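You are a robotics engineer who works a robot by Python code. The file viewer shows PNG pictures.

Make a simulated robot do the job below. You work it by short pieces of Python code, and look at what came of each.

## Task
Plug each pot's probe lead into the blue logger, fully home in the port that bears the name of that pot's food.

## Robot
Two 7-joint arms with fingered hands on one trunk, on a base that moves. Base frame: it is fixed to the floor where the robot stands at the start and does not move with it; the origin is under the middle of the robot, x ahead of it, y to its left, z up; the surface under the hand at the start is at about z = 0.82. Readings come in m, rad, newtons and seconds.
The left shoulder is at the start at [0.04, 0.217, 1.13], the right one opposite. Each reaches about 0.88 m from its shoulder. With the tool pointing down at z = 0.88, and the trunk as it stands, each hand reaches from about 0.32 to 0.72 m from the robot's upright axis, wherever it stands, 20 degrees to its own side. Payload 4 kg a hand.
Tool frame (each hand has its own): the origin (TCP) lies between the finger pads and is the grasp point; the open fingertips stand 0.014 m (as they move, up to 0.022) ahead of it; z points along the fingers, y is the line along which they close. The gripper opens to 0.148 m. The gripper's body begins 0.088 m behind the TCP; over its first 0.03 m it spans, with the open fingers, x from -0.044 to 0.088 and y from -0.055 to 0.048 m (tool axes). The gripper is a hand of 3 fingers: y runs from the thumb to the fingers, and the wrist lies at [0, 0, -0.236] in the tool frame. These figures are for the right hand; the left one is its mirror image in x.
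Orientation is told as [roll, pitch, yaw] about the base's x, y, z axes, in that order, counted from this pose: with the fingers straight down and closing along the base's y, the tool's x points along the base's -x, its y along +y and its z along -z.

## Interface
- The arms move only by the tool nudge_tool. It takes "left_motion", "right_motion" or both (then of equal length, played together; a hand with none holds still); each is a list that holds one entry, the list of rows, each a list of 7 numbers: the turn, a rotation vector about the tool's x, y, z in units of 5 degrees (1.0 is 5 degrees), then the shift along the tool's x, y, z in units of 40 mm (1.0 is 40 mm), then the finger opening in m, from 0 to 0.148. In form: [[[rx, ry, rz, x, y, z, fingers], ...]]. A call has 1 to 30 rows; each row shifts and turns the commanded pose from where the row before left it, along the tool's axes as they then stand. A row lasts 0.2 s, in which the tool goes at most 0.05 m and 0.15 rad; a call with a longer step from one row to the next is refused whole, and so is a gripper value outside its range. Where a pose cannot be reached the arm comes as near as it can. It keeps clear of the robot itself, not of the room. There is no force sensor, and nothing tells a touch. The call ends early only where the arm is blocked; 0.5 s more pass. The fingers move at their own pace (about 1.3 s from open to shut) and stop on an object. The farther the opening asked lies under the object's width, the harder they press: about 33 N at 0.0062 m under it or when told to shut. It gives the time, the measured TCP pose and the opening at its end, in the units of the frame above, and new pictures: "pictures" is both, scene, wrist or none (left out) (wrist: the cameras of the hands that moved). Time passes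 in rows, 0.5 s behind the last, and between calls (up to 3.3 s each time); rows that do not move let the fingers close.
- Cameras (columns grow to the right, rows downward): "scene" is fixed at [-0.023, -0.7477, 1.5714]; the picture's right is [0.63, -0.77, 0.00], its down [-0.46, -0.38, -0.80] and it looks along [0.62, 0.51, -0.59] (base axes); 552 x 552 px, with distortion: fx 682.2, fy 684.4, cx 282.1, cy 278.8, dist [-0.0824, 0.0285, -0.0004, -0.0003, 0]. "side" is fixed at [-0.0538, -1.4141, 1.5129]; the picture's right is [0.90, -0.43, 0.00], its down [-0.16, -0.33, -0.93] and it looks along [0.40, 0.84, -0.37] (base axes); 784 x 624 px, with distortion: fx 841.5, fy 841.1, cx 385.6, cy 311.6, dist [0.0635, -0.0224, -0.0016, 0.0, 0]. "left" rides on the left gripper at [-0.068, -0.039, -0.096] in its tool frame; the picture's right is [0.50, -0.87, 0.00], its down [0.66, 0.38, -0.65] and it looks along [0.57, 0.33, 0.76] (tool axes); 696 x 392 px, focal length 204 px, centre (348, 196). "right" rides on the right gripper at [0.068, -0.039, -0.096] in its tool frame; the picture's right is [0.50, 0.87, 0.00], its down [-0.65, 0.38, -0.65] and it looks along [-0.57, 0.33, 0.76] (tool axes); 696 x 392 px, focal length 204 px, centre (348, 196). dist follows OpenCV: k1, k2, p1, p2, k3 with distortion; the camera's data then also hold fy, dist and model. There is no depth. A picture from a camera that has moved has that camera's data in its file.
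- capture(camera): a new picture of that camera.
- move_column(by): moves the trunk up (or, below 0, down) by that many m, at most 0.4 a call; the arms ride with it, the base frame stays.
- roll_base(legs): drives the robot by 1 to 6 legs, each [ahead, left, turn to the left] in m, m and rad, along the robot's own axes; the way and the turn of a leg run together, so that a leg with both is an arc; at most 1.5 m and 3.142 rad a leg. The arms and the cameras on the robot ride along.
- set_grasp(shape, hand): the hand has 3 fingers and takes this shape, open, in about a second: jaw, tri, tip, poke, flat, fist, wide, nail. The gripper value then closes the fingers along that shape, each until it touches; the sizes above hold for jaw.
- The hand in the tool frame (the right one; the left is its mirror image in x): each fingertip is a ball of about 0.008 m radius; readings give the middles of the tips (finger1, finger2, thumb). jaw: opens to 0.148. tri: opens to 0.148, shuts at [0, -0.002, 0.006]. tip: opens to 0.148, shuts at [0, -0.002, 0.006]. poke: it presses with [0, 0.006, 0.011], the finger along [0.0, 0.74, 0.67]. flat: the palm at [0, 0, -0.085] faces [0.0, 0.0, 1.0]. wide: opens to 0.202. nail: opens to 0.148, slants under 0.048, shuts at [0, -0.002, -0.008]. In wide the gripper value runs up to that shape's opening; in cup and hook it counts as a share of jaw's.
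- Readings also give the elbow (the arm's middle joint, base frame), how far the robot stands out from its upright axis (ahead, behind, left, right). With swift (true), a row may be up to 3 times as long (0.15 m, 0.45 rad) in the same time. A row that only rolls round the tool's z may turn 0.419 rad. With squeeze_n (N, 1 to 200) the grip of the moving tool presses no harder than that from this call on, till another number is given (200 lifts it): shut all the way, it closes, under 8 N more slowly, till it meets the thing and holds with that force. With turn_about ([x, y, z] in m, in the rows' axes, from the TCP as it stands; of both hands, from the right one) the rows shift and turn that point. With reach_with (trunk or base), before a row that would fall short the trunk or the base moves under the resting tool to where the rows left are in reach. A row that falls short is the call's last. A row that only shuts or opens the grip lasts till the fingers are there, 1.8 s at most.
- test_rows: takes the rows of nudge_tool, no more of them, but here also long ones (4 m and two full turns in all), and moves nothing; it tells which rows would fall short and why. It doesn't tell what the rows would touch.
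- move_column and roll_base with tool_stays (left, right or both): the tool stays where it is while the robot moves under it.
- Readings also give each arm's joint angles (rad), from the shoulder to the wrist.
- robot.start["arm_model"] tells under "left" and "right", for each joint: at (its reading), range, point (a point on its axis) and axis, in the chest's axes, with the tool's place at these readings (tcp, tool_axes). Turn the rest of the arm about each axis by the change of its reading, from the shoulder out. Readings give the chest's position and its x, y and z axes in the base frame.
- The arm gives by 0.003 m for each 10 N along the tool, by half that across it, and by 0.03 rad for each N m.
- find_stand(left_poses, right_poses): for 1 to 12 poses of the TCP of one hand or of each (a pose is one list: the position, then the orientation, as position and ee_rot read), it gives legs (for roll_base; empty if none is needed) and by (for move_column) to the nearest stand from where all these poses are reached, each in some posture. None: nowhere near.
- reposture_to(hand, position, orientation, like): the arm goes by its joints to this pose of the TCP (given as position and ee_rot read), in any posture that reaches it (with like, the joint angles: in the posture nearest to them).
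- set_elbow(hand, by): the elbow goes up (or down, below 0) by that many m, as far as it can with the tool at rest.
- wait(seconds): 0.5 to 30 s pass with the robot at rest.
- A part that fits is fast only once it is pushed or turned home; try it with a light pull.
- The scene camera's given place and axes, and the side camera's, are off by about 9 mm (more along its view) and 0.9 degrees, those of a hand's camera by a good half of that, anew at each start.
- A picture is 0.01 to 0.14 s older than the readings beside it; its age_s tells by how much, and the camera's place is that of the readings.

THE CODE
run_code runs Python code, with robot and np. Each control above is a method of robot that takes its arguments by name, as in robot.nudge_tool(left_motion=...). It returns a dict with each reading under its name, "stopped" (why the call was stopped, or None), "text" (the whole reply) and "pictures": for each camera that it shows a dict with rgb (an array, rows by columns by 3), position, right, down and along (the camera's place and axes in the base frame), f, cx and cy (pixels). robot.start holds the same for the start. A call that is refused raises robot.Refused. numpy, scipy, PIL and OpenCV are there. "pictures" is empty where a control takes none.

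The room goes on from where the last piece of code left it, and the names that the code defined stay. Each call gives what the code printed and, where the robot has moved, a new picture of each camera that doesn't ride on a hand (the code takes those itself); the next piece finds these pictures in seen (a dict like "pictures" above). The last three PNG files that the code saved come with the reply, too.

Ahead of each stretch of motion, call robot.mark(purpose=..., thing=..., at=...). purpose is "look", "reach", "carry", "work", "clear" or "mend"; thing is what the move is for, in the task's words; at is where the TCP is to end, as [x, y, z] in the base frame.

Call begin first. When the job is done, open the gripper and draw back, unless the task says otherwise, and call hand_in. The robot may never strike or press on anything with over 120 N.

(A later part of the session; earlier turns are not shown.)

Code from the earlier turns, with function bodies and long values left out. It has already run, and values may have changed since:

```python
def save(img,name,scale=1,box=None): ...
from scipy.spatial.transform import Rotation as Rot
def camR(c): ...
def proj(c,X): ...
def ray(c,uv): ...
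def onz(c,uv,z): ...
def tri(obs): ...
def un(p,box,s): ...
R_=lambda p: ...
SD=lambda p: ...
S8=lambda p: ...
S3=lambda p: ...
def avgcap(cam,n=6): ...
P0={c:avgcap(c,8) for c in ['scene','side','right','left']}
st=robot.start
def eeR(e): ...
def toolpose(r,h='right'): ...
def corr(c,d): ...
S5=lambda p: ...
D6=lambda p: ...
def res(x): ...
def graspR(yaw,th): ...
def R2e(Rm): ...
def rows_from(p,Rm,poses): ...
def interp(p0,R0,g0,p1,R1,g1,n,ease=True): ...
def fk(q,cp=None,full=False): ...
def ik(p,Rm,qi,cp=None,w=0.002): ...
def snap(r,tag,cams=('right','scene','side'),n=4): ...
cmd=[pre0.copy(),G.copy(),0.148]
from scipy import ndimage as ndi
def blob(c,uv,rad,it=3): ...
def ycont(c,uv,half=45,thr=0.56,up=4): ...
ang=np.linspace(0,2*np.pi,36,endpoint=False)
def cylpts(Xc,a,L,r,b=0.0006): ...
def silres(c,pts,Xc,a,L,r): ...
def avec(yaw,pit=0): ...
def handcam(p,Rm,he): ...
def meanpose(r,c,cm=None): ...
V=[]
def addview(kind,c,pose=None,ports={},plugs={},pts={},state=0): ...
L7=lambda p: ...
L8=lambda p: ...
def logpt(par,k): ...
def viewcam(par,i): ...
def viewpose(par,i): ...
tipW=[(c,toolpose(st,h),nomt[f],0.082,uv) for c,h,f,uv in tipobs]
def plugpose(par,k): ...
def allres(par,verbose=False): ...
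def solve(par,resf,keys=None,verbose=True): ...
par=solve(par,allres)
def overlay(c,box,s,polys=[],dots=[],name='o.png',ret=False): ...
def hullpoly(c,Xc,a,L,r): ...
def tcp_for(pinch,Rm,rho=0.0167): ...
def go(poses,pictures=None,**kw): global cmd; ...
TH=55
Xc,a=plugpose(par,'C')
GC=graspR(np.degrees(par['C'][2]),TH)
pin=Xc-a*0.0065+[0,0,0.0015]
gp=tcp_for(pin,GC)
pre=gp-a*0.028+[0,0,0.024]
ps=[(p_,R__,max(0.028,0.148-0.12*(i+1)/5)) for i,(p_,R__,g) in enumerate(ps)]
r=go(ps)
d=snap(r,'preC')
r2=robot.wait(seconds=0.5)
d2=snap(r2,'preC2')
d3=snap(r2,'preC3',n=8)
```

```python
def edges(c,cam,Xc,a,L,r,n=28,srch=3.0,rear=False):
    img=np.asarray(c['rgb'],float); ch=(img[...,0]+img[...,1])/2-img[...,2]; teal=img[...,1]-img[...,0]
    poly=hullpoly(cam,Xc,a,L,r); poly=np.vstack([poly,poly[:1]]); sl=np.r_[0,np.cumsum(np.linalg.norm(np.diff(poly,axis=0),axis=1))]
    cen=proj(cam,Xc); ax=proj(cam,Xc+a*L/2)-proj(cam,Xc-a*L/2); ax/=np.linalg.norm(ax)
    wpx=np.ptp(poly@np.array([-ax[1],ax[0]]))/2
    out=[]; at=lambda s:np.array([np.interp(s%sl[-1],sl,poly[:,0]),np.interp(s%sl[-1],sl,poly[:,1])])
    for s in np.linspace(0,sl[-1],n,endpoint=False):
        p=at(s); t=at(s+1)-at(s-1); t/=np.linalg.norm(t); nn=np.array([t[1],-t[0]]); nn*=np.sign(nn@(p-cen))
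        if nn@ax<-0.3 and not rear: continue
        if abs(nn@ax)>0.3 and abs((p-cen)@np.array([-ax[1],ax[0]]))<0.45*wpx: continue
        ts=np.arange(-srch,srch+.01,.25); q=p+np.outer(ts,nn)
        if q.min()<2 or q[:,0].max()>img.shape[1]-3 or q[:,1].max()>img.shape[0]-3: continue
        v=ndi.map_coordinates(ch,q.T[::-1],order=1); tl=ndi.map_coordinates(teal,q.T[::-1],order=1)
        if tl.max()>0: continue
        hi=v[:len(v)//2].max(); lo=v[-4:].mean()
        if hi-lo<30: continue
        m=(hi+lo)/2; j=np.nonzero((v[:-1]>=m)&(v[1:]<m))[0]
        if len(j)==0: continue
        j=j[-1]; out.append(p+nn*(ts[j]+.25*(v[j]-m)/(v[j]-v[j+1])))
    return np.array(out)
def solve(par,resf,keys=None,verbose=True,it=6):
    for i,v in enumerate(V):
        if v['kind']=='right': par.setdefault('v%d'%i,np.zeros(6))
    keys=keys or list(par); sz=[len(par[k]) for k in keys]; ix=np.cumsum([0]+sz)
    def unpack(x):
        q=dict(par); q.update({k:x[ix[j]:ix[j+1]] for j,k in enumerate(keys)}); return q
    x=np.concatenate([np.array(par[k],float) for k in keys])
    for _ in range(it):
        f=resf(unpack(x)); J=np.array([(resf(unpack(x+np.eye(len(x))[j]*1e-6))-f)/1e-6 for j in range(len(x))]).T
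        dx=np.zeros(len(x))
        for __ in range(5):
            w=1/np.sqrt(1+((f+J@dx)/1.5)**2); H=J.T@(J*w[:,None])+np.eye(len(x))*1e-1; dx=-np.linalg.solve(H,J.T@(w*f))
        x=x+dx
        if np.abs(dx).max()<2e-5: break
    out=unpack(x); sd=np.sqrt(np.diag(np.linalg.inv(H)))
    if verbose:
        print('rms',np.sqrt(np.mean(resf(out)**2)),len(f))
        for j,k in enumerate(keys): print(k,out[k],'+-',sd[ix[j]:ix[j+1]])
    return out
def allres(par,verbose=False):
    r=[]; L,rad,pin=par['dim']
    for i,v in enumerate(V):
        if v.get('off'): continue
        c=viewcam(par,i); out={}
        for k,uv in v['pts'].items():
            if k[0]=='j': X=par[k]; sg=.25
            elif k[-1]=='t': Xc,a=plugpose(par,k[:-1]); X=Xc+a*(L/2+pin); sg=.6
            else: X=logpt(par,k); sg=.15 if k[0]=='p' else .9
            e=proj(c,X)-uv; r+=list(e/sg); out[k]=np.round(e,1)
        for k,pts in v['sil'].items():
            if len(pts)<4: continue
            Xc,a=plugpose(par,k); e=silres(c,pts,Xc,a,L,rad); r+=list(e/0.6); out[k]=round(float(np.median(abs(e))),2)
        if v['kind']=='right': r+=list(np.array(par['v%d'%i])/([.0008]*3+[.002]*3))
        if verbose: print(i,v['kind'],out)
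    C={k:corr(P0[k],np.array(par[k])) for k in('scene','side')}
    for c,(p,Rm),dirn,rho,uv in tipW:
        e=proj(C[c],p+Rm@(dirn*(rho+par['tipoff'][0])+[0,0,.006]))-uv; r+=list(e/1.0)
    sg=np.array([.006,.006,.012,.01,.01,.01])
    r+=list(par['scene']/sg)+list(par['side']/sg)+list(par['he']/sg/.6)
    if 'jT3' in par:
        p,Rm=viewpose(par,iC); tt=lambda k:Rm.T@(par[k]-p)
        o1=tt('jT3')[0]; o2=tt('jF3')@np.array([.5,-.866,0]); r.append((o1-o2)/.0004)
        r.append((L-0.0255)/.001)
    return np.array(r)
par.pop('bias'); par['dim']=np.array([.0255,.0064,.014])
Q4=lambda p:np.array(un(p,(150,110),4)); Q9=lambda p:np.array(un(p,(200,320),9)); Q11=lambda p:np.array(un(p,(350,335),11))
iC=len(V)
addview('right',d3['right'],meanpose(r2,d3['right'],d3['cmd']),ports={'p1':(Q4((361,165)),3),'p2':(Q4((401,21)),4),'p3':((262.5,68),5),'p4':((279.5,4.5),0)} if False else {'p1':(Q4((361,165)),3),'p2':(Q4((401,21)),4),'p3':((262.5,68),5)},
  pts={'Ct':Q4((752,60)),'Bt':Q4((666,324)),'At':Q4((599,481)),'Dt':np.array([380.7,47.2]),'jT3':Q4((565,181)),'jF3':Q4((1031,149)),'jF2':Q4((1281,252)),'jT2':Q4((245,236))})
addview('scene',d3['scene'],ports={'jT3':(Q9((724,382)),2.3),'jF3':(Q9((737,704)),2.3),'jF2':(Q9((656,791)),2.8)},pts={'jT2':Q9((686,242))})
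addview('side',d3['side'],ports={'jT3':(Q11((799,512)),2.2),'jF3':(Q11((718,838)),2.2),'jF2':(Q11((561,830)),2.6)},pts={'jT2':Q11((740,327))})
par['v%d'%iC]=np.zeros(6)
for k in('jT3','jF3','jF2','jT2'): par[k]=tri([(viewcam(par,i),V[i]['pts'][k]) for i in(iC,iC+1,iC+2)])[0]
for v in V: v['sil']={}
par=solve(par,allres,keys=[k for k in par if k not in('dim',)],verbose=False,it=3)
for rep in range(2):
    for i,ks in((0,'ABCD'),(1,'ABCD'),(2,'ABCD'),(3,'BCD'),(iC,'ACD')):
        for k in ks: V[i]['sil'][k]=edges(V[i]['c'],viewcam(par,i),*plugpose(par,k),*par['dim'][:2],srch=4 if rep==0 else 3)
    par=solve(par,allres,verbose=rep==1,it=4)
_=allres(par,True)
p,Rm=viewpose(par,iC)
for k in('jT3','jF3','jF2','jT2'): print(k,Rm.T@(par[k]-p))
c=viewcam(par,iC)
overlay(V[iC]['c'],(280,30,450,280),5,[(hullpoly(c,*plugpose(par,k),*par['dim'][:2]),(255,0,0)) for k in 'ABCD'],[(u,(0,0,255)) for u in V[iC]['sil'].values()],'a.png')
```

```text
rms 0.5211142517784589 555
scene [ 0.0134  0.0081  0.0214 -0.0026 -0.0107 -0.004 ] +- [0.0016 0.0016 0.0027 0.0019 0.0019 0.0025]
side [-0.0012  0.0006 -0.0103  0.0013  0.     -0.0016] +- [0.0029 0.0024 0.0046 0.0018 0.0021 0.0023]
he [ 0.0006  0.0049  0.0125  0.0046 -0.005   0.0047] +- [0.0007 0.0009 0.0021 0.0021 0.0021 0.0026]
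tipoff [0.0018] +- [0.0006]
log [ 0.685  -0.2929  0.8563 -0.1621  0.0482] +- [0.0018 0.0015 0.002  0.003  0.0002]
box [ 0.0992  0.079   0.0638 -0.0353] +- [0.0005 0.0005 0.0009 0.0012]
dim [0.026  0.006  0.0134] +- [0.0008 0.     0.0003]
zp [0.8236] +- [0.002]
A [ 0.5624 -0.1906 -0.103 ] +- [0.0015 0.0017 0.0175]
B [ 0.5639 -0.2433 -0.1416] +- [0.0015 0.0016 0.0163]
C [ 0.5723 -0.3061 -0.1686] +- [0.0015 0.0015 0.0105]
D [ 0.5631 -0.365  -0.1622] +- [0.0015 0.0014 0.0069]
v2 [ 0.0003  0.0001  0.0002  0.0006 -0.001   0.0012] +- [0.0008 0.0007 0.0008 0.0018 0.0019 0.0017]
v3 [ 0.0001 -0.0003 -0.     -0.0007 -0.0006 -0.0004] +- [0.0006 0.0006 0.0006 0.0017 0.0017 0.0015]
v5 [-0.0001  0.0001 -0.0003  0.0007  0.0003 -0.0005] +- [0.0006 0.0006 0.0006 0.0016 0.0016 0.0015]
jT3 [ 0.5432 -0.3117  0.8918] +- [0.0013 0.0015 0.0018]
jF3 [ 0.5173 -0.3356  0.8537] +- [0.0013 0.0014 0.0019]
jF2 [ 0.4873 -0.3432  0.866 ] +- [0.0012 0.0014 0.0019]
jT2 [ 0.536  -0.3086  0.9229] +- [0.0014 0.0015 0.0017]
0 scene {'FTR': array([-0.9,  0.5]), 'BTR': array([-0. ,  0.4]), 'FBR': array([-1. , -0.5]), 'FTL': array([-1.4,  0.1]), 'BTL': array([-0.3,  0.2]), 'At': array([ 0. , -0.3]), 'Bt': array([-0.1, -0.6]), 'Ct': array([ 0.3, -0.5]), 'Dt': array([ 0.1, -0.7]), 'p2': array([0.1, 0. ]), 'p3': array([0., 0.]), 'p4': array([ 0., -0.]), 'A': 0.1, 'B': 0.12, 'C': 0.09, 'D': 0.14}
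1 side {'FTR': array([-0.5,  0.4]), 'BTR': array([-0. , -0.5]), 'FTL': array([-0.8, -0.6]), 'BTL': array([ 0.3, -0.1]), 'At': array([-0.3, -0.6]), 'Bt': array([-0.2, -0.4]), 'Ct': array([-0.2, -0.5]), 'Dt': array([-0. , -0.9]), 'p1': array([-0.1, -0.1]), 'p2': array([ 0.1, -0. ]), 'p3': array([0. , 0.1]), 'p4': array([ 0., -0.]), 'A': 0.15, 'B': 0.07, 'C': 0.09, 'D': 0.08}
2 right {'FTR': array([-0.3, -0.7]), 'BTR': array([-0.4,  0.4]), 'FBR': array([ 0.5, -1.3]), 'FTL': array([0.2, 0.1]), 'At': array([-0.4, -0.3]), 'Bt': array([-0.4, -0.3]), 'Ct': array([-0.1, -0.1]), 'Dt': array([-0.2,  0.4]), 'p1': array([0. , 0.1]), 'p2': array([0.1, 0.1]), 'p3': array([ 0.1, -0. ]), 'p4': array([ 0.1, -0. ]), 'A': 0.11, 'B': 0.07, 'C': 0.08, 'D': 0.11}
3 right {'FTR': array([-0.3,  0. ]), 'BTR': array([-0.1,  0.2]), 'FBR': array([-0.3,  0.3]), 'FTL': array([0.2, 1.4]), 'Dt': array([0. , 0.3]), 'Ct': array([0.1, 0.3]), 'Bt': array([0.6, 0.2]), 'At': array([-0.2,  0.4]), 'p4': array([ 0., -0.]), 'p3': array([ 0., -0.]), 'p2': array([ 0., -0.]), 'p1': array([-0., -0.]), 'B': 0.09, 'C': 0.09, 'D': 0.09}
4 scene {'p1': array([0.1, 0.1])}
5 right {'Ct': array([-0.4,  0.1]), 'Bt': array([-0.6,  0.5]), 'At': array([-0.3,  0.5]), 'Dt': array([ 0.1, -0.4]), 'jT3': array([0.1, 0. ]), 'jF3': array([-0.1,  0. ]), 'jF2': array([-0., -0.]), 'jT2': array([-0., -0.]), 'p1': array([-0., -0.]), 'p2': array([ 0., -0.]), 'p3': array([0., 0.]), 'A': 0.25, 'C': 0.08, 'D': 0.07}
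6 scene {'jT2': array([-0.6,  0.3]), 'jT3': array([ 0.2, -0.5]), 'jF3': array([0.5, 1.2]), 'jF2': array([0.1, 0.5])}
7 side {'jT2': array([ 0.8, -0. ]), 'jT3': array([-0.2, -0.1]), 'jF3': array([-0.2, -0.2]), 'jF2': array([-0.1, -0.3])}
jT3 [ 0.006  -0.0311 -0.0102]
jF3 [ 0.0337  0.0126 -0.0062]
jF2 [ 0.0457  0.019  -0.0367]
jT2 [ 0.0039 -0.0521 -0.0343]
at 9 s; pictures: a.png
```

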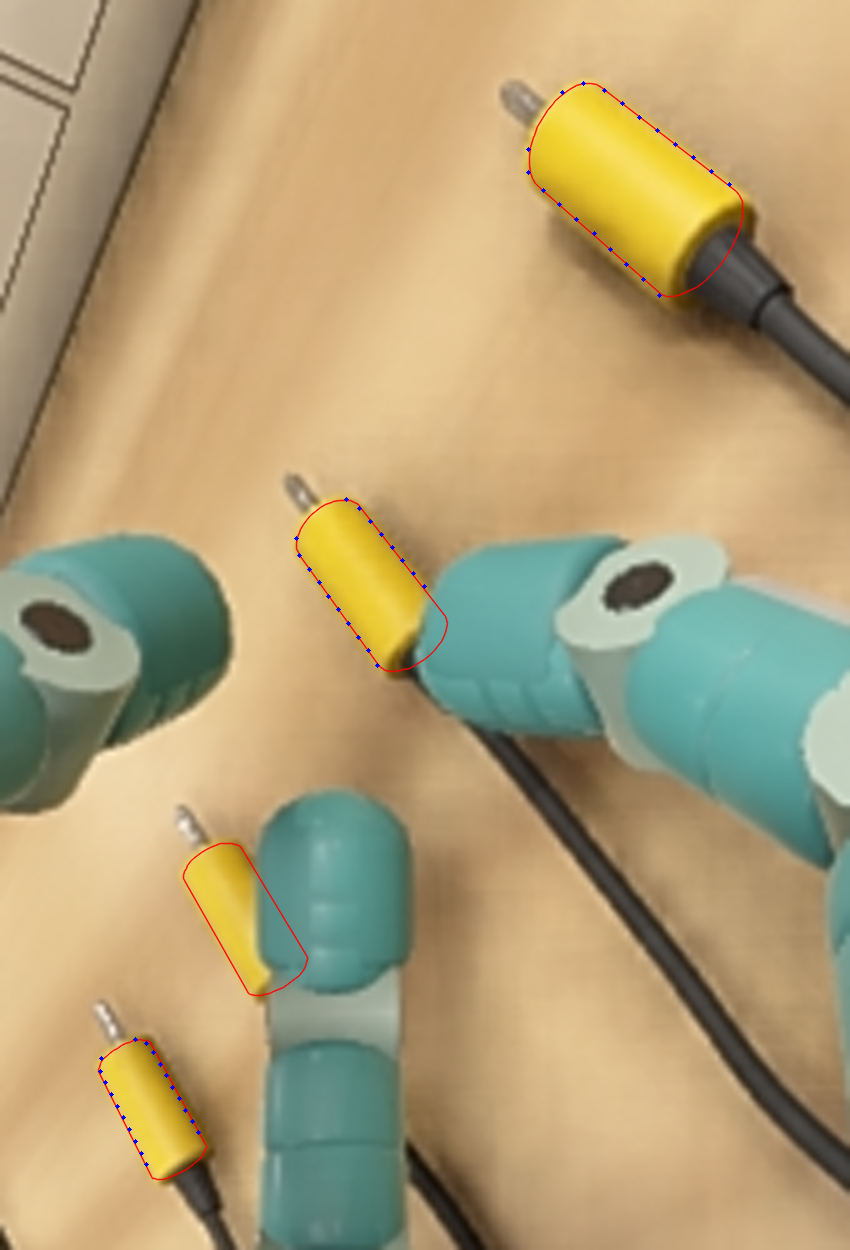

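```python
def circ(c,X,rad):
    o=np.array(c['position']); n=X-o; n/=np.linalg.norm(n); u=np.cross(n,[0,0,1.]);u/=np.linalg.norm(u);v=np.cross(n,u)
    return proj(c,X+rad*(np.outer(np.cos(ang),u)+np.outer(np.sin(ang),v)))
tipbias=np.array(st['right_fingertips'])-np.array([[.071,.041,.006],[-.071,.041,.006],[0,-.082,.006]])
def showtips(iv,tips,boxes,extra=None,pose=None):
    p,Rm=pose or viewpose(par,iv); T=p+np.array(tips)@Rm.T
    for (i,box,s_,nm) in boxes:
        c=viewcam(par,i); overlay(V[i]['c'],box,s_,[(circ(c,X,.008),(255,0,0)) for X in T]+[(hullpoly(c,*plugpose(par,k),*par['dim'][:2]),(255,0,0)) for k in 'C'],[(proj(c,T),(255,255,0))],nm)
showtips(iC,r2['right_fingertips'],[(iC,(250,110,450,260),6,'a.png'),(iC+1,(240,340,320,420),12,'b.png'),(iC+2,(380,355,460,430),13,'c.png')])
c=viewcam(par,2);p,Rm=viewpose(par,2);T=p+np.array(st['right_fingertips'])@Rm.T; print(proj(c,T))
```

```text
[[506.8717  95.428 ]
 [345.8263 254.1359]
 [180.5638  92.8854]]
at 9 s; pictures: a.png, b.png, c.png
```

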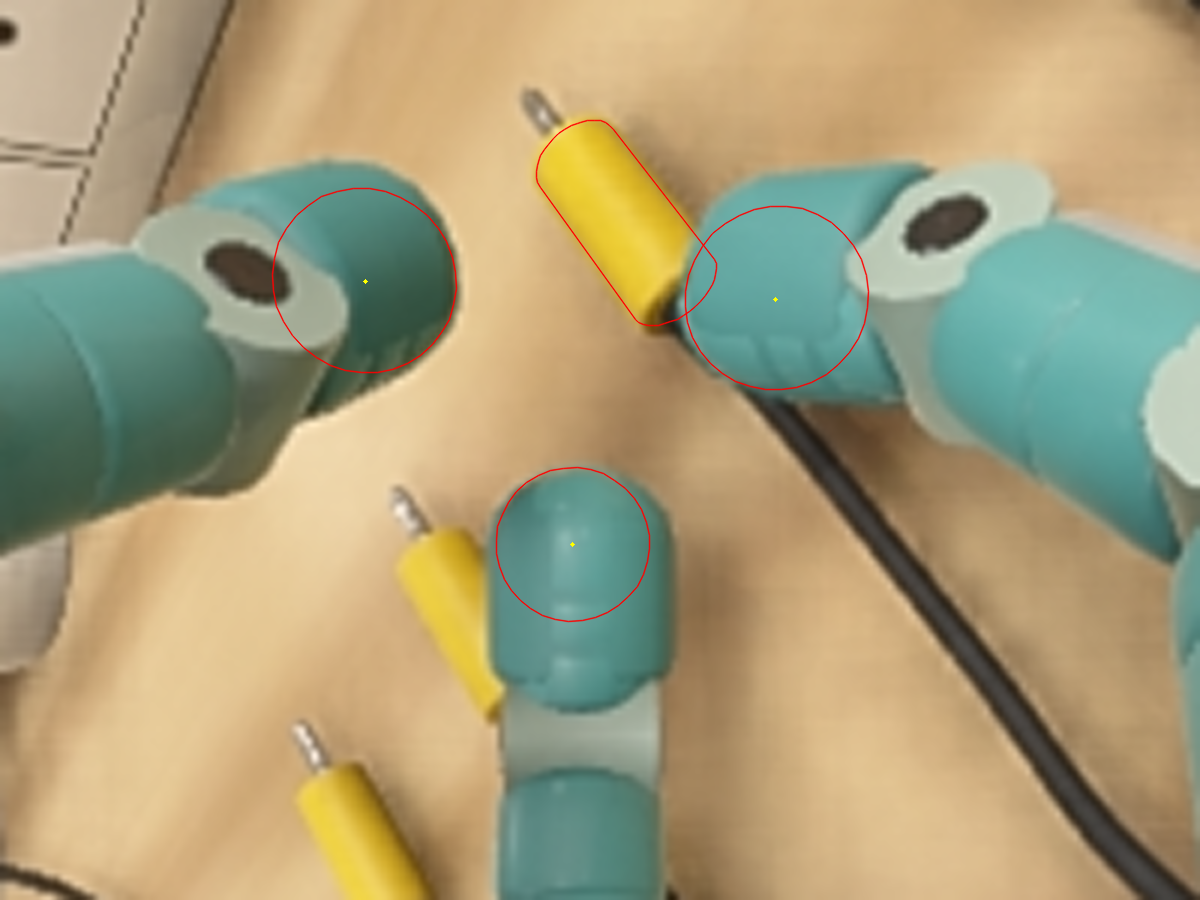

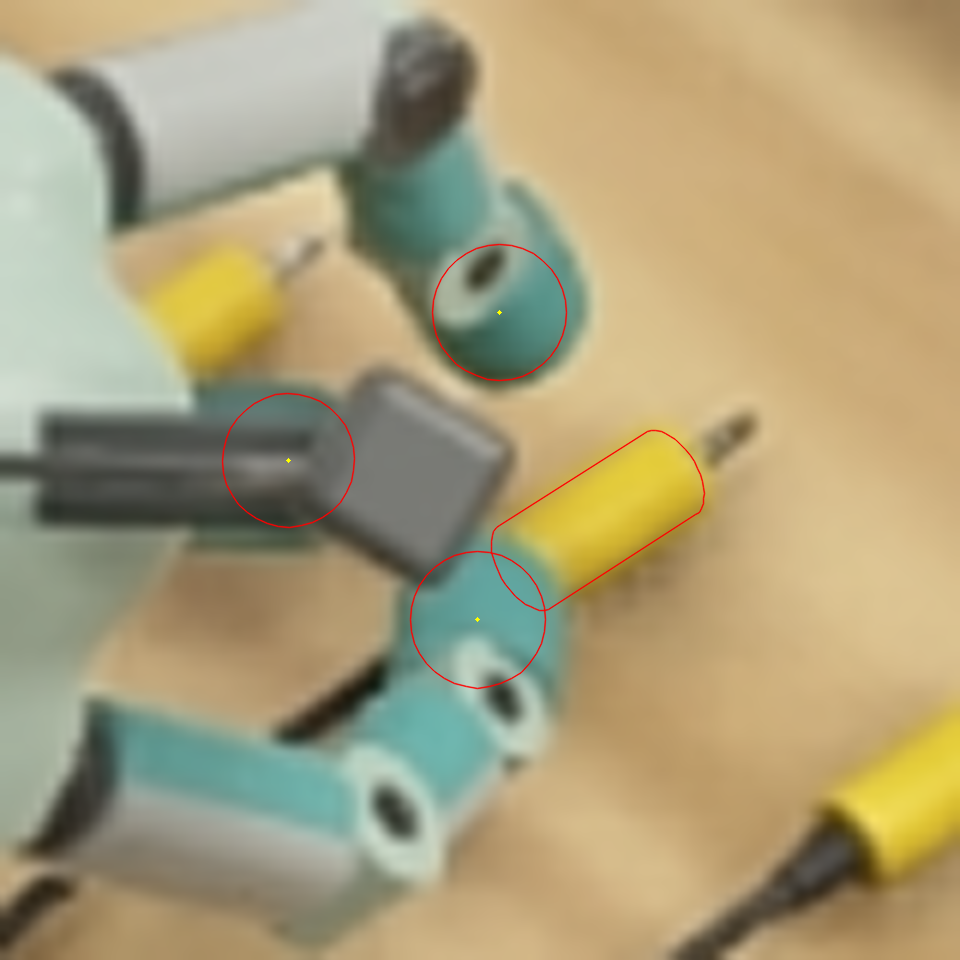

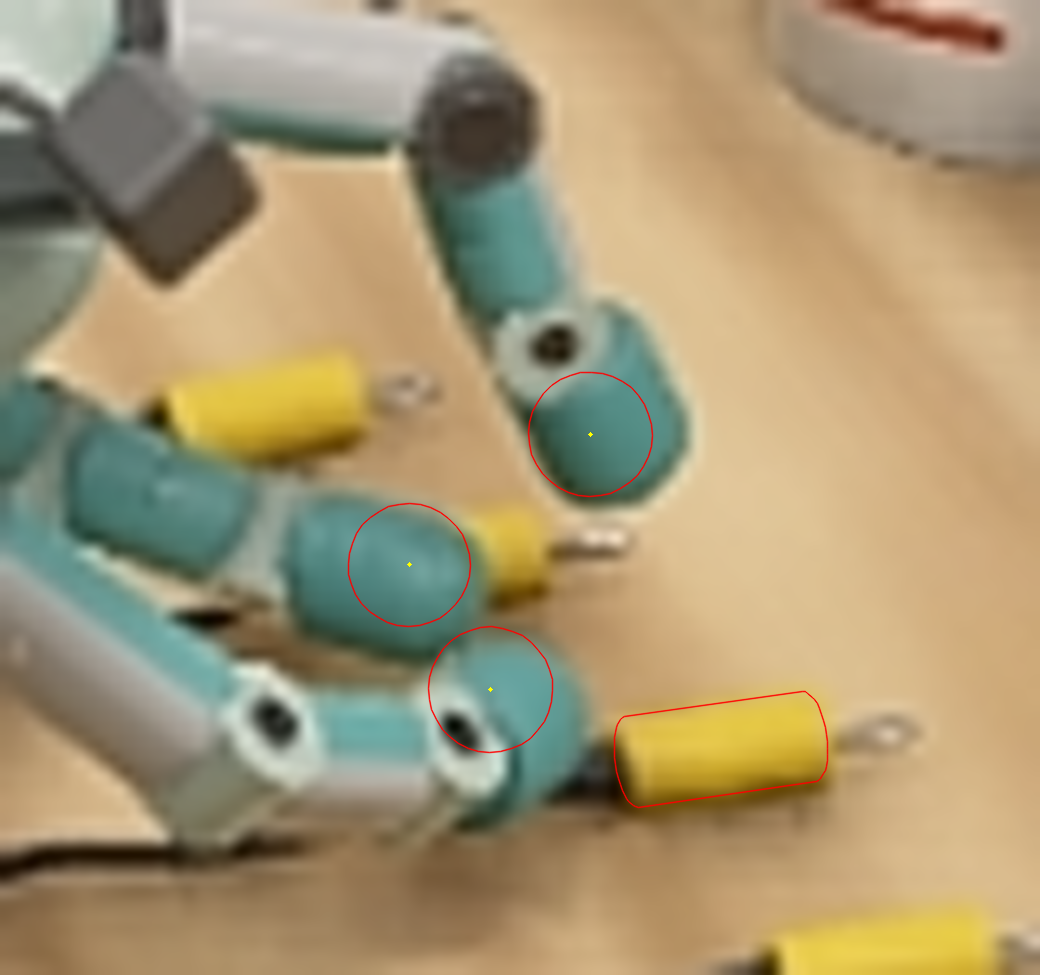

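```python
PIN_T=np.array([0,0.008,0.0033])
def actual2cmd(iv,p_des,R_des,cm):
    p,Rm=viewpose(par,iv); return cm[0]+(p_des-p), R_des@Rm.T@cm[1]
Xc,a=plugpose(par,'C'); GC=graspR(np.degrees(par['C'][2]),TH)
front=Xc+a*par['dim'][0]/2
pinch=front-a*0.023+[0,0,0.0025]
gp=pinch-GC@PIN_T
pc,Rc=actual2cmd(iC,gp+[0,0,0.002],GC,cmd)
print(gp,pc)
r=go(interp(*cmd,pc,Rc,0.028,5))
d=snap(r,'atC'); d['cmd']=(cmd[0].copy(),cmd[1].copy())
def predcam(d):
    p,Rm=meanpose(d['r'],d['right'],d['cmd']); return handcam(p,Rm,par['he'])
def addhand(d,plugs='',ports=('p1','p2','p3','p4'),shift=None):
    pose=meanpose(d['r'],d['right'],d['cmd']); c=handcam(*pose,par['he']); v=addview('right',d['right'],pose); i=len(V)-1; par['v%d'%i]=np.zeros(6)
    img=np.asarray(d['right']['rgb'],float)
    for k in ports:
        X=logpt(par,k); uv=proj(c,X); dep=(X-c['position'])@c['along']; rad=0.0022*204.5/dep*np.linalg.norm(X-c['position'])/dep+1.6
        if dep<0.02 or not(rad+6<uv[0]<690-rad and rad+6<uv[1]<386-rad): continue
        try:
            u=blob(d['right'],uv,rad+1.5,2); u=blob(d['right'],u,rad)
            ring=ndi.map_coordinates(img[...,0]-img[...,1],[u[1]+(rad+1)*np.sin(ang),u[0]+(rad+1)*np.cos(ang)],order=1)
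            g=img.mean(2); rg=ndi.map_coordinates(g,[u[1]+(rad+1)*np.sin(ang),u[0]+(rad+1)*np.cos(ang)],order=1)
            if np.linalg.norm(u-uv)<5 and ring.min()>0 and rg.std()<0.08*rg.mean() and g[int(round(u[1])),int(round(u[0]))]<0.6*rg.mean(): v['pts'][k]=u
        except Exception as e: pass
    for rep in range(2):
        for k in plugs: v['sil'][k]=edges(d['right'],viewcam(par,i),*plugpose(par,k),*par['dim'][:2],srch=4 if rep==0 else 3)
        fitview(i,rep==1)
    return i
def fitview(i,verbose=True):
    global par
    def rf(q):
        c=viewcam(q,i); r=list(q['v%d'%i]/([.001]*3+[.002]*3))
        for k,uv in V[i]['pts'].items():
            if k[0]=='p': r+=list((proj(c,logpt(q,k))-uv)/.15)
        for k,pts in V[i]['sil'].items():
            if len(pts)>3: r+=list(silres(c,pts,*plugpose(q,k),*q['dim'][:2])/.6)
        return np.array(r)
    par=solve(par,rf,keys=['v%d'%i],verbose=verbose)
i=addhand(d,'ACD'); print(V[i]['pts'],{k:len(u) for k,u in V[i]['sil'].items()})
p,Rm=viewpose(par,i); print('actual-desired',(p-gp)*1e3)
addview('scene',d['scene']);addview('side',d['side'])
showtips(i,r['right_fingertips'],[(i,(250,110,450,260),6,'a.png'),(i+1,(250,345,330,425),12,'b.png'),(i+2,(390,365,470,440),13,'c.png')])
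```

```text
[ 0.5643 -0.3047  0.8346] [ 0.565  -0.3043  0.8374]
t 10.3 stopped None cmd [ 0.565  -0.3043  0.8374] meas-cmd mm [1.5 1.5 1.5] rot [ 0.0031 -0.0021  0.0061] w 0.028
  tips [[0.0176, 0.0092, 0.0051], [-0.0183, 0.009, 0.005], [0.0, -0.0216, 0.0056]] q [1.091, 1.012, -1.506, 2.147, 0.63, -1.522, -1.148] chest z 1.1254
rms 0.5292137077647933 64
v8 [-0.0003  0.0003  0.0005  0.0002 -0.001  -0.0013] +- [0.0002 0.0001 0.0001 0.0013 0.0011 0.001 ]
{'p2': array([237.0673, 126.1992]), 'p3': array([249.9431,  71.791 ])} {'A': 20, 'C': 14, 'D': 20}
actual-desired [0.5289 1.2349 4.8952]
at 10 s; pictures: scene, side, a.png, b.png, c.png
```

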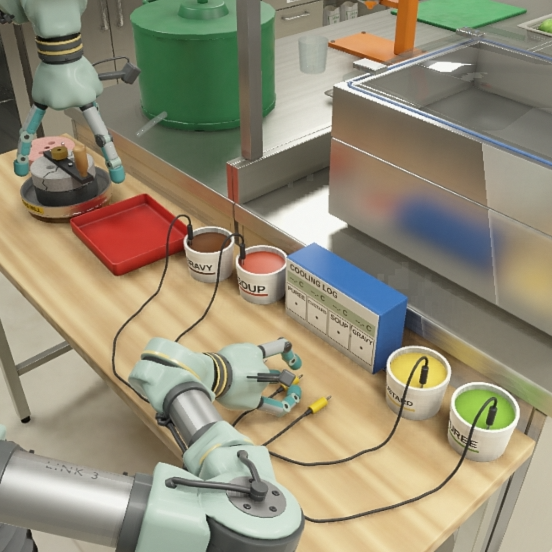

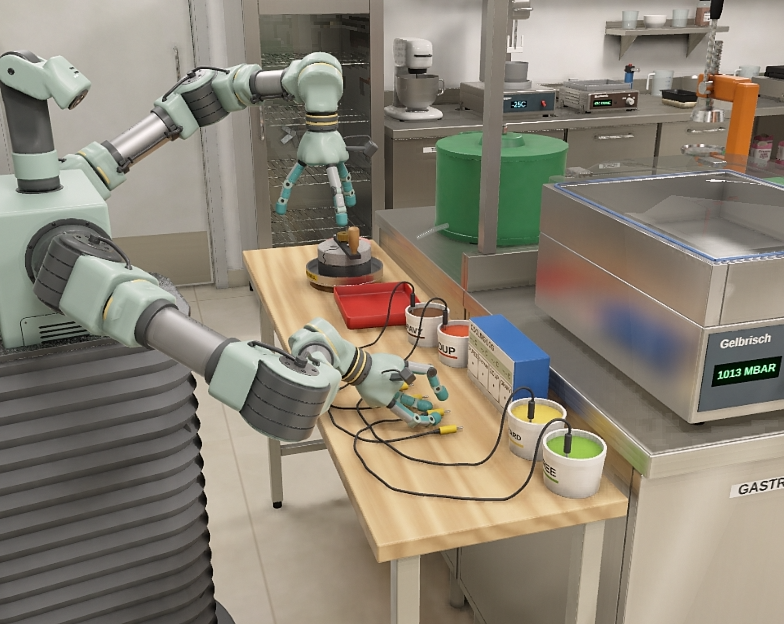

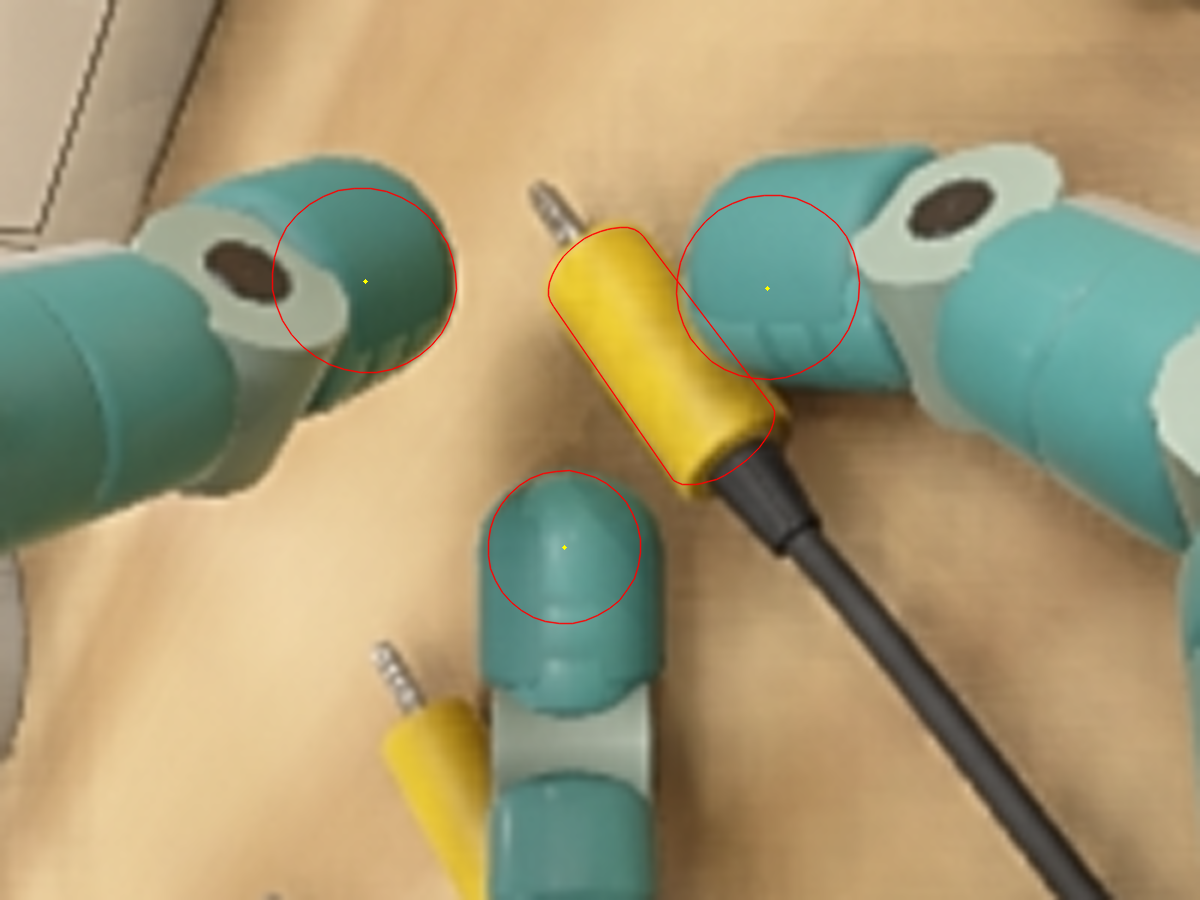

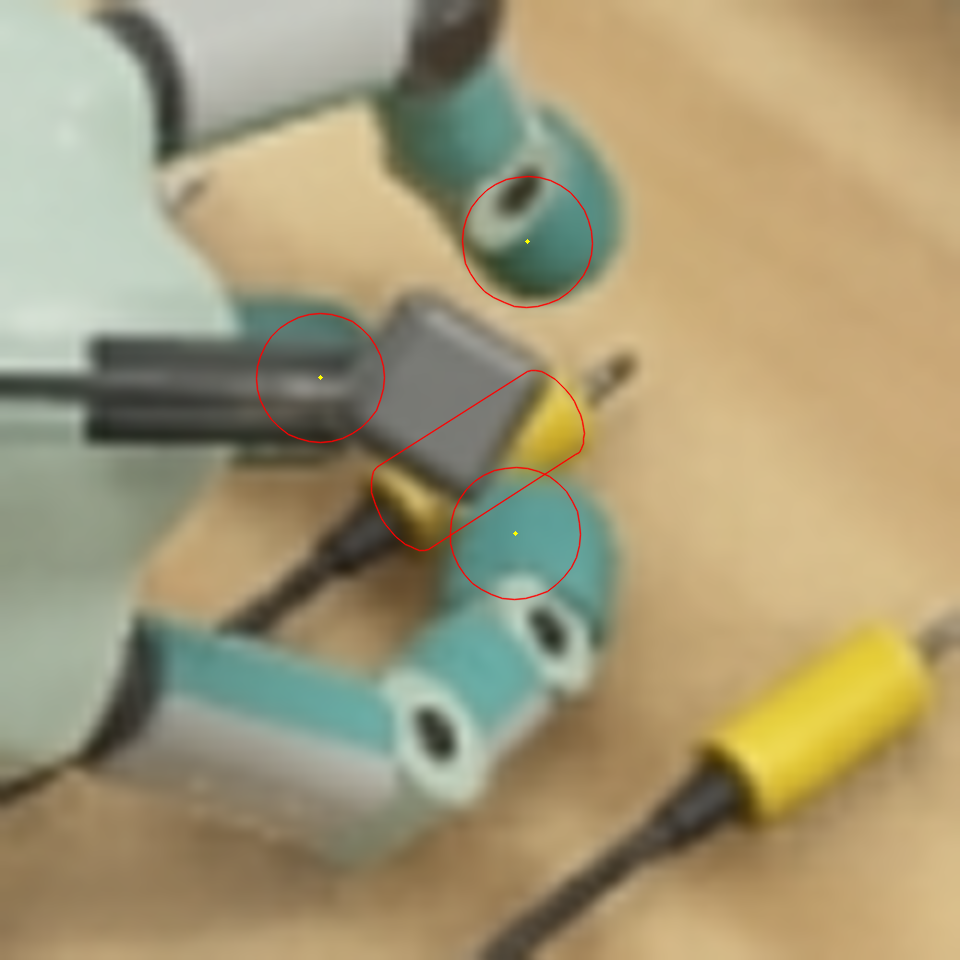

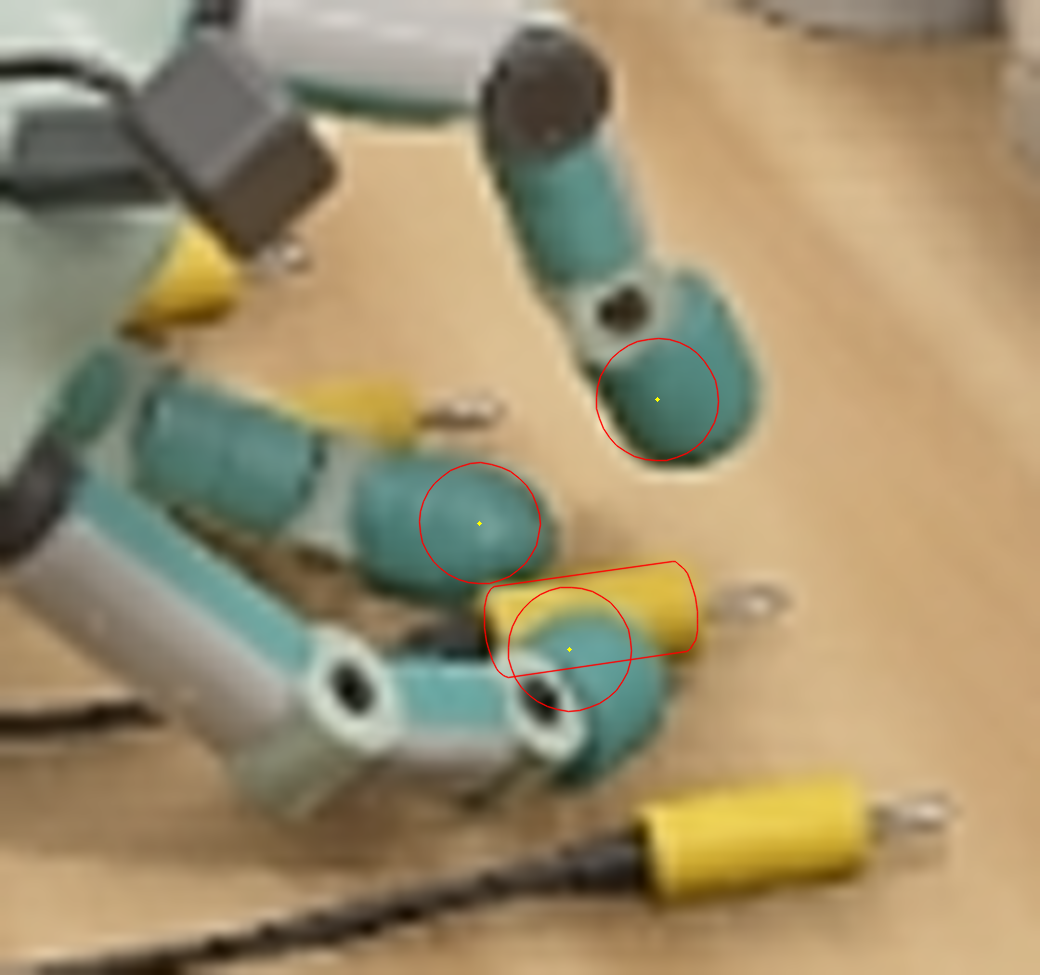

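```python
dd=snap(r,'atC2',n=6); dd['cmd']=d['cmd']
print(dd['right']['position'],d['right']['position'])
iG=addhand(dd,'ACD'); V[i]['off']=True
print((viewpose(par,iG)[0]-viewpose(par,i)[0])*1e3)
A6=lambda p:np.array(un(p,(250,110),6)); B12=lambda p:np.array(un(p,(250,345),12)); C13=lambda p:np.array(un(p,(390,365),13))
V[iG]['pts'].update({'jT3b':blob(dd['right'],A6((248,272)),9),'jF3b':blob(dd['right'],A6((950,209)),9),'Ct':A6((533,182))})
V[iG]['pts']['jT3b']=A6((248,272));V[iG]['pts']['jF3b']=A6((950,209))
addview('scene',dd['scene'],ports={'jT3b':(B12((519,195)),2.3),'jF3b':(B12((546,630)),2.3)})
addview('side',dd['side'],ports={'jT3b':(C13((622,311)),2.2),'jF3b':(C13((543,700)),2.2)})
for k in('jT3b','jF3b'): par[k]=tri([(viewcam(par,j),V[j]['pts'][k]) for j in(iG,iG+1,iG+2)])[0]
_allres0=allres
def allres2(par,verbose=False):
    r=list(_allres0(par,verbose))
    for iv,sfx in((iC,''),(iG,'b')):
        p,Rm=viewpose(par,iv); tt=lambda k:Rm.T@(par[k]-p)
        r.append((tt('jT3'+sfx)[0]-0.0086)/.0005); r.append((tt('jF3'+sfx)@np.array([.5,-.866,0])-0.0086-(0.0008 if sfx else 0))/.0005)
    return np.array(r)
par=solve(par,allres2,it=4); _=allres2(par,True)
p,Rm=viewpose(par,iG); T=p+np.array(r['right_fingertips'])@Rm.T
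Xc,a=plugpose(par,'C'); front=Xc+a*par['dim'][0]/2; l=np.cross([0,0,1.],a)
print('tips rel front (along,left,up) mm',(T-front)@np.c_[a,l,[0,0,1]]*1e3)
showtips(iG,r['right_fingertips'],[(iG,(250,110,450,260),6,'a.png'),(iG+1,(250,345,330,425),12,'b.png'),(iG+2,(390,365,470,440),13,'c.png')])
```

```text
[ 0.4969 -0.362   0.9275] [ 0.4969 -0.362   0.9275]
rms 0.528730805086192 64
v11 [-0.0003  0.0003  0.0005  0.0002 -0.001  -0.0013] +- [0.0002 0.0001 0.0001 0.0013 0.0011 0.001 ]
[-0.0006 -0.0018  0.0003]
rms 0.5225451563774612 637
scene [ 0.0132  0.0087  0.0195 -0.0033 -0.0116 -0.003 ] +- [0.0016 0.0016 0.0024 0.0018 0.0018 0.0023]
side [-0.0017  0.0015 -0.0088  0.     -0.0002 -0.0006] +- [0.0028 0.0023 0.004  0.0016 0.002  0.0021]
he [ 0.0006  0.0041  0.0086  0.0048 -0.0035  0.0053] +- [0.0005 0.0007 0.0008 0.0019 0.0017 0.0024]
tipoff [0.002] +- [0.0006]
log [ 0.6829 -0.2954  0.8592 -0.1624  0.0481] +- [0.0012 0.0007 0.001  0.003  0.0002]
box [ 0.099   0.0788  0.0635 -0.0351] +- [0.0005 0.0005 0.0009 0.0012]
dim [0.0261 0.006  0.0134] +- [0.0006 0.     0.0002]
zp [0.8266] +- [0.001]
A [ 0.5607 -0.1934 -0.0973] +- [0.0009 0.0008 0.0157]
B [ 0.5621 -0.246  -0.1408] +- [0.001  0.0007 0.0164]
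C [ 0.5707 -0.3086 -0.1677] +- [0.001  0.0006 0.0085]
D [ 0.5615 -0.3674 -0.1612] +- [0.001  0.0006 0.0053]
v2 [ 0.0007  0.      0.0001  0.0002 -0.0016  0.001 ] +- [0.0008 0.0007 0.0007 0.0018 0.0019 0.0016]
v3 [ 0.     -0.0003 -0.0005 -0.0009 -0.0001 -0.0002] +- [0.0005 0.0005 0.0005 0.0016 0.0017 0.0014]
v5 [-0.0002  0.0001 -0.0005  0.0002  0.0006 -0.0004] +- [0.0005 0.0005 0.0005 0.0014 0.0014 0.0013]
jT3 [ 0.5416 -0.3142  0.8944] +- [0.0009 0.0005 0.001 ]
jF3 [ 0.5159 -0.338   0.8563] +- [0.0009 0.0006 0.0009]
jF2 [ 0.4858 -0.3456  0.8686] +- [0.0008 0.0006 0.001 ]
jT2 [ 0.5342 -0.3113  0.9255] +- [0.001  0.0007 0.0009]
v8 [-0.0003  0.0003  0.0005  0.0002 -0.001  -0.0013] +- [3.1623 3.1623 3.1623 3.1623 3.1623 3.1623]
v11 [-0.0002  0.0002  0.0003  0.0004 -0.0006 -0.0005] +- [0.0005 0.0005 0.0005 0.0015 0.0015 0.0014]
jT3b [ 0.5719 -0.3132  0.8733] +- [0.0009 0.0006 0.001 ]
jF3b [ 0.5466 -0.3381  0.8347] +- [0.0009 0.0006 0.001 ]
0 scene {'FTR': array([-0.8,  0.6]), 'BTR': array([-0. ,  0.5]), 'FBR': array([-1. , -0.5]), 'FTL': array([-1.3,  0. ]), 'BTL': array([-0.2,  0.2]), 'At': array([ 0. , -0.4]), 'Bt': array([-0.1, -0.6]), 'Ct': array([ 0.4, -0.5]), 'Dt': array([ 0.1, -0.7]), 'p2': array([0., 0.]), 'p3': array([0., 0.]), 'p4': array([ 0., -0.]), 'A': 0.11, 'B': 0.12, 'C': 0.11, 'D': 0.17}
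1 side {'FTR': array([-0.4,  0.3]), 'BTR': array([ 0. , -0.6]), 'FTL': array([-0.8, -0.7]), 'BTL': array([ 0.3, -0.1]), 'At': array([-0.4, -0.6]), 'Bt': array([-0.2, -0.3]), 'Ct': array([-0.1, -0.5]), 'Dt': array([ 0. , -0.9]), 'p1': array([-0.1, -0.1]), 'p2': array([ 0.1, -0. ]), 'p3': array([0. , 0.1]), 'p4': array([ 0., -0.]), 'A': 0.15, 'B': 0.06, 'C': 0.09, 'D': 0.08}
2 right {'FTR': array([-0.2, -0.8]), 'BTR': array([-0.3,  0.2]), 'FBR': array([ 0.6, -1.3]), 'FTL': array([0.1, 0.1]), 'At': array([-0.5, -0.3]), 'Bt': array([-0.5, -0.2]), 'Ct': array([-0.2,  0. ]), 'Dt': array([-0.3,  0.5]), 'p1': array([0. , 0.1]), 'p2': array([0.1, 0.1]), 'p3': array([ 0.1, -0. ]), 'p4': array([ 0.1, -0. ]), 'A': 0.07, 'B': 0.08, 'C': 0.09, 'D': 0.1}
3 right {'FTR': array([-0.4,  0. ]), 'BTR': array([-0.1,  0.2]), 'FBR': array([-0.3,  0.3]), 'FTL': array([0.2, 1.4]), 'Dt': array([-0. ,  0.3]), 'Ct': array([0. , 0.2]), 'Bt': array([0.6, 0.2]), 'At': array([-0.3,  0.4]), 'p4': array([ 0., -0.]), 'p3': array([ 0., -0.]), 'p2': array([ 0., -0.]), 'p1': array([-0., -0.]), 'B': 0.1, 'C': 0.12, 'D': 0.1}
4 scene {'p1': array([0.1, 0.1])}
5 right {'Ct': array([-0.5, -0.1]), 'Bt': array([-0.6,  0.5]), 'At': array([-0.4,  0.5]), 'Dt': array([-0. , -0.4]), 'jT3': array([0.1, 0. ]), 'jF3': array([-0.1,  0. ]), 'jF2': array([-0., -0.]), 'jT2': array([-0., -0.]), 'p1': array([-0., -0.]), 'p2': array([0., 0.]), 'p3': array([0., 0.]), 'A': 0.25, 'C': 0.09, 'D': 0.08}
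6 scene {'jT2': array([-0.5,  0.3]), 'jT3': array([ 0.3, -0.5]), 'jF3': array([0.6, 1.2]), 'jF2': array([0.2, 0.5])}
7 side {'jT2': array([ 0.7, -0.1]), 'jT3': array([-0.2, -0.1]), 'jF3': array([-0.2, -0.2]), 'jF2': array([-0.2, -0.2])}
9 scene {}
10 side {}
11 right {'p2': array([ 0. , -0.1]), 'p3': array([-0.1,  0. ]), 'jT3b': array([-0., -0.]), 'jF3b': array([-0., -0.]), 'Ct': array([0.4, 0.5]), 'A': 0.45, 'C': 0.07, 'D': 0.14}
12 scene {'jT3b': array([-0.1,  0.1]), 'jF3b': array([0., 0.])}
13 side {'jT3b': array([-0. ,  0.1]), 'jF3b': array([-0.1, -0.1])}
tips rel front (along,left,up) mm [[-20.5564 -13.528    2.3355]
 [-20.7547  22.3716   2.5279]
 [ -2.7522   4.2065  27.3785]]
at 10 s; pictures: a.png, b.png, c.png
```

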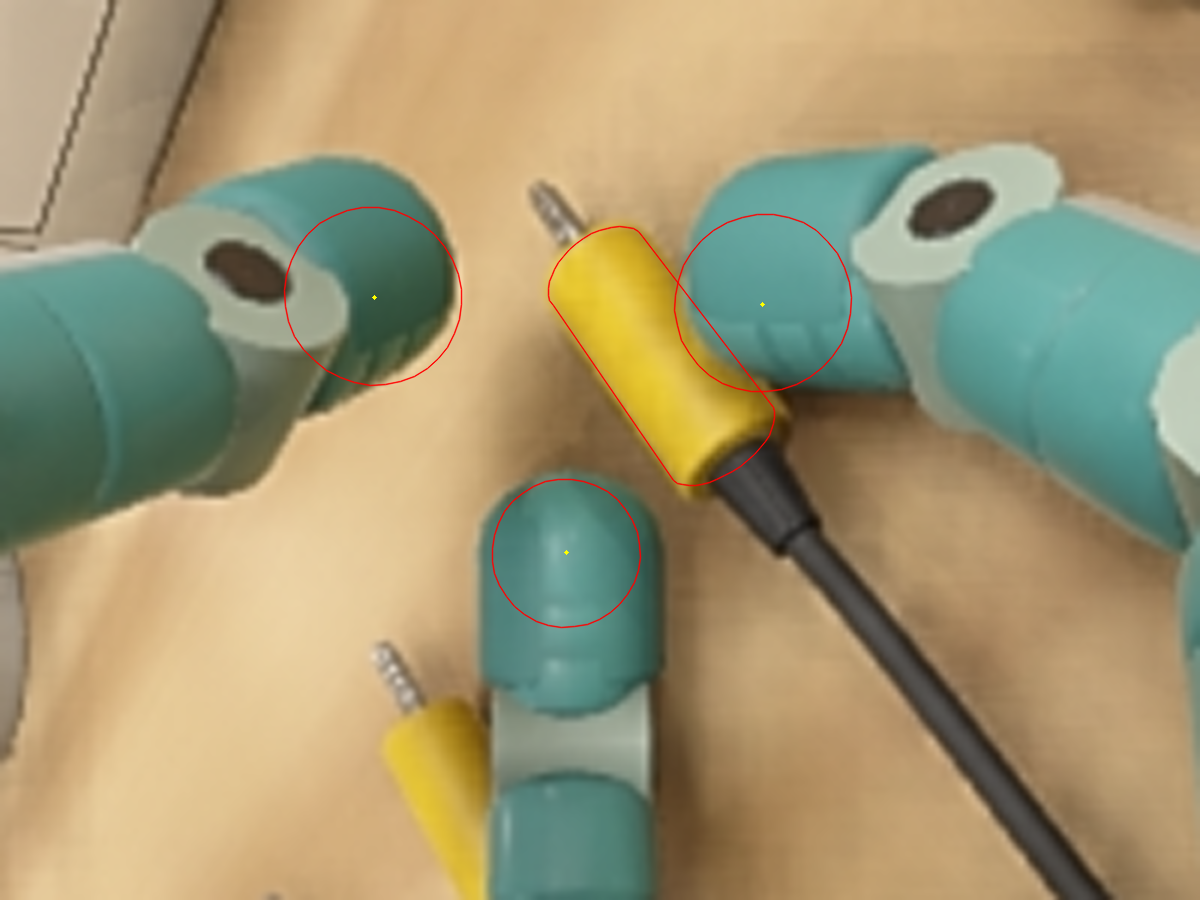

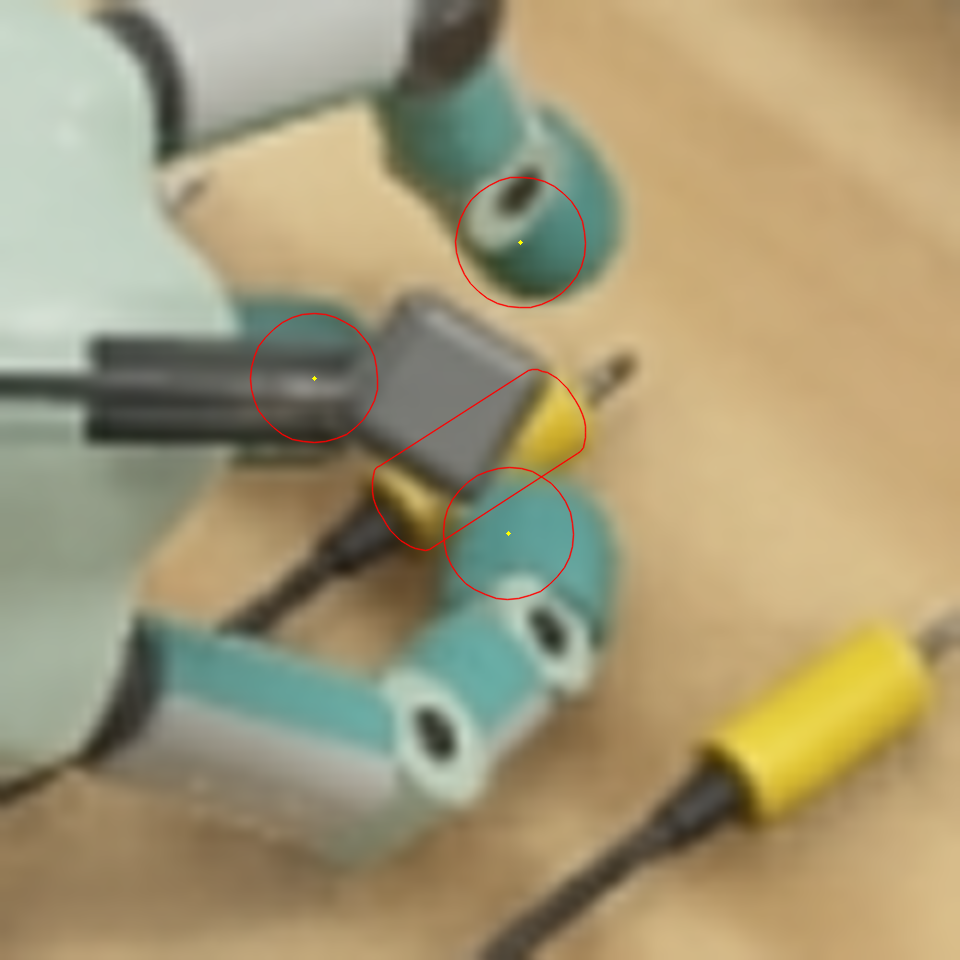

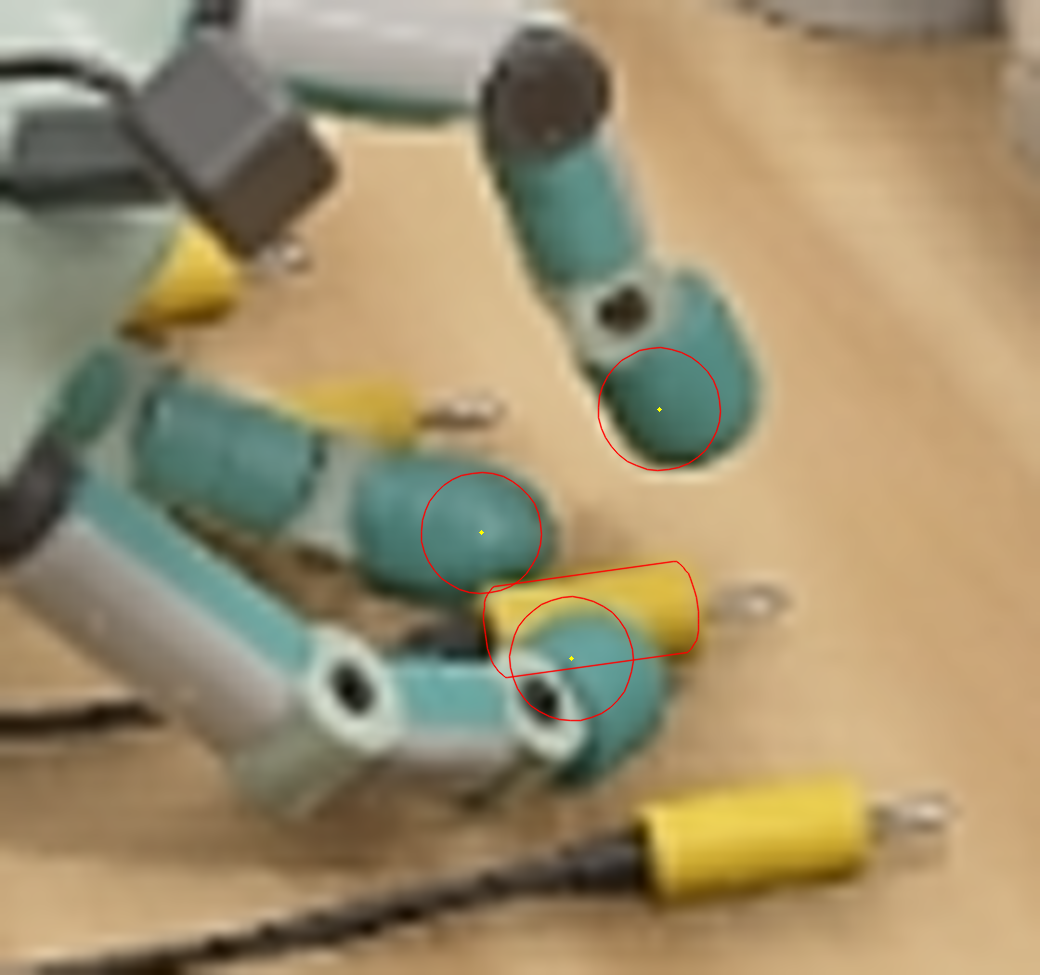

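```python
p1_=cmd[0]-a*0.0025-l*0.003+[0,0,0.002]
r=go([(p1_,cmd[1],0.028),(p1_,cmd[1],0.028),(p1_-[0,0,0.001],cmd[1],0.016),(p1_-[0,0,0.0015],cmd[1],0.0),(p1_-[0,0,0.0015],cmd[1],0.0)])
d=snap(r,'gripC'); d['cmd']=(cmd[0].copy(),cmd[1].copy())
save(d['right'],'a.png',6,(250,110,450,260)); save(d['scene'],'b.png',12,(250,345,330,425)); save(d['side'],'c.png',13,(390,365,470,440))
```

```text
t 12.9 stopped None cmd [ 0.562  -0.3068  0.8379] meas-cmd mm [-0.8 -0.2  0.8] rot [ 0.0031 -0.0021  0.0061] w 0.0044
  tips [[0.0107, 0.0015, 0.0076], [-0.011, 0.0047, 0.0047], [-0.0002, -0.007, 0.0054]] q [1.087, 1.023, -1.506, 2.157, 0.625, -1.52, -1.147] chest z 1.1259
at 13 s; pictures: scene, side, a.png, b.png, c.png
```

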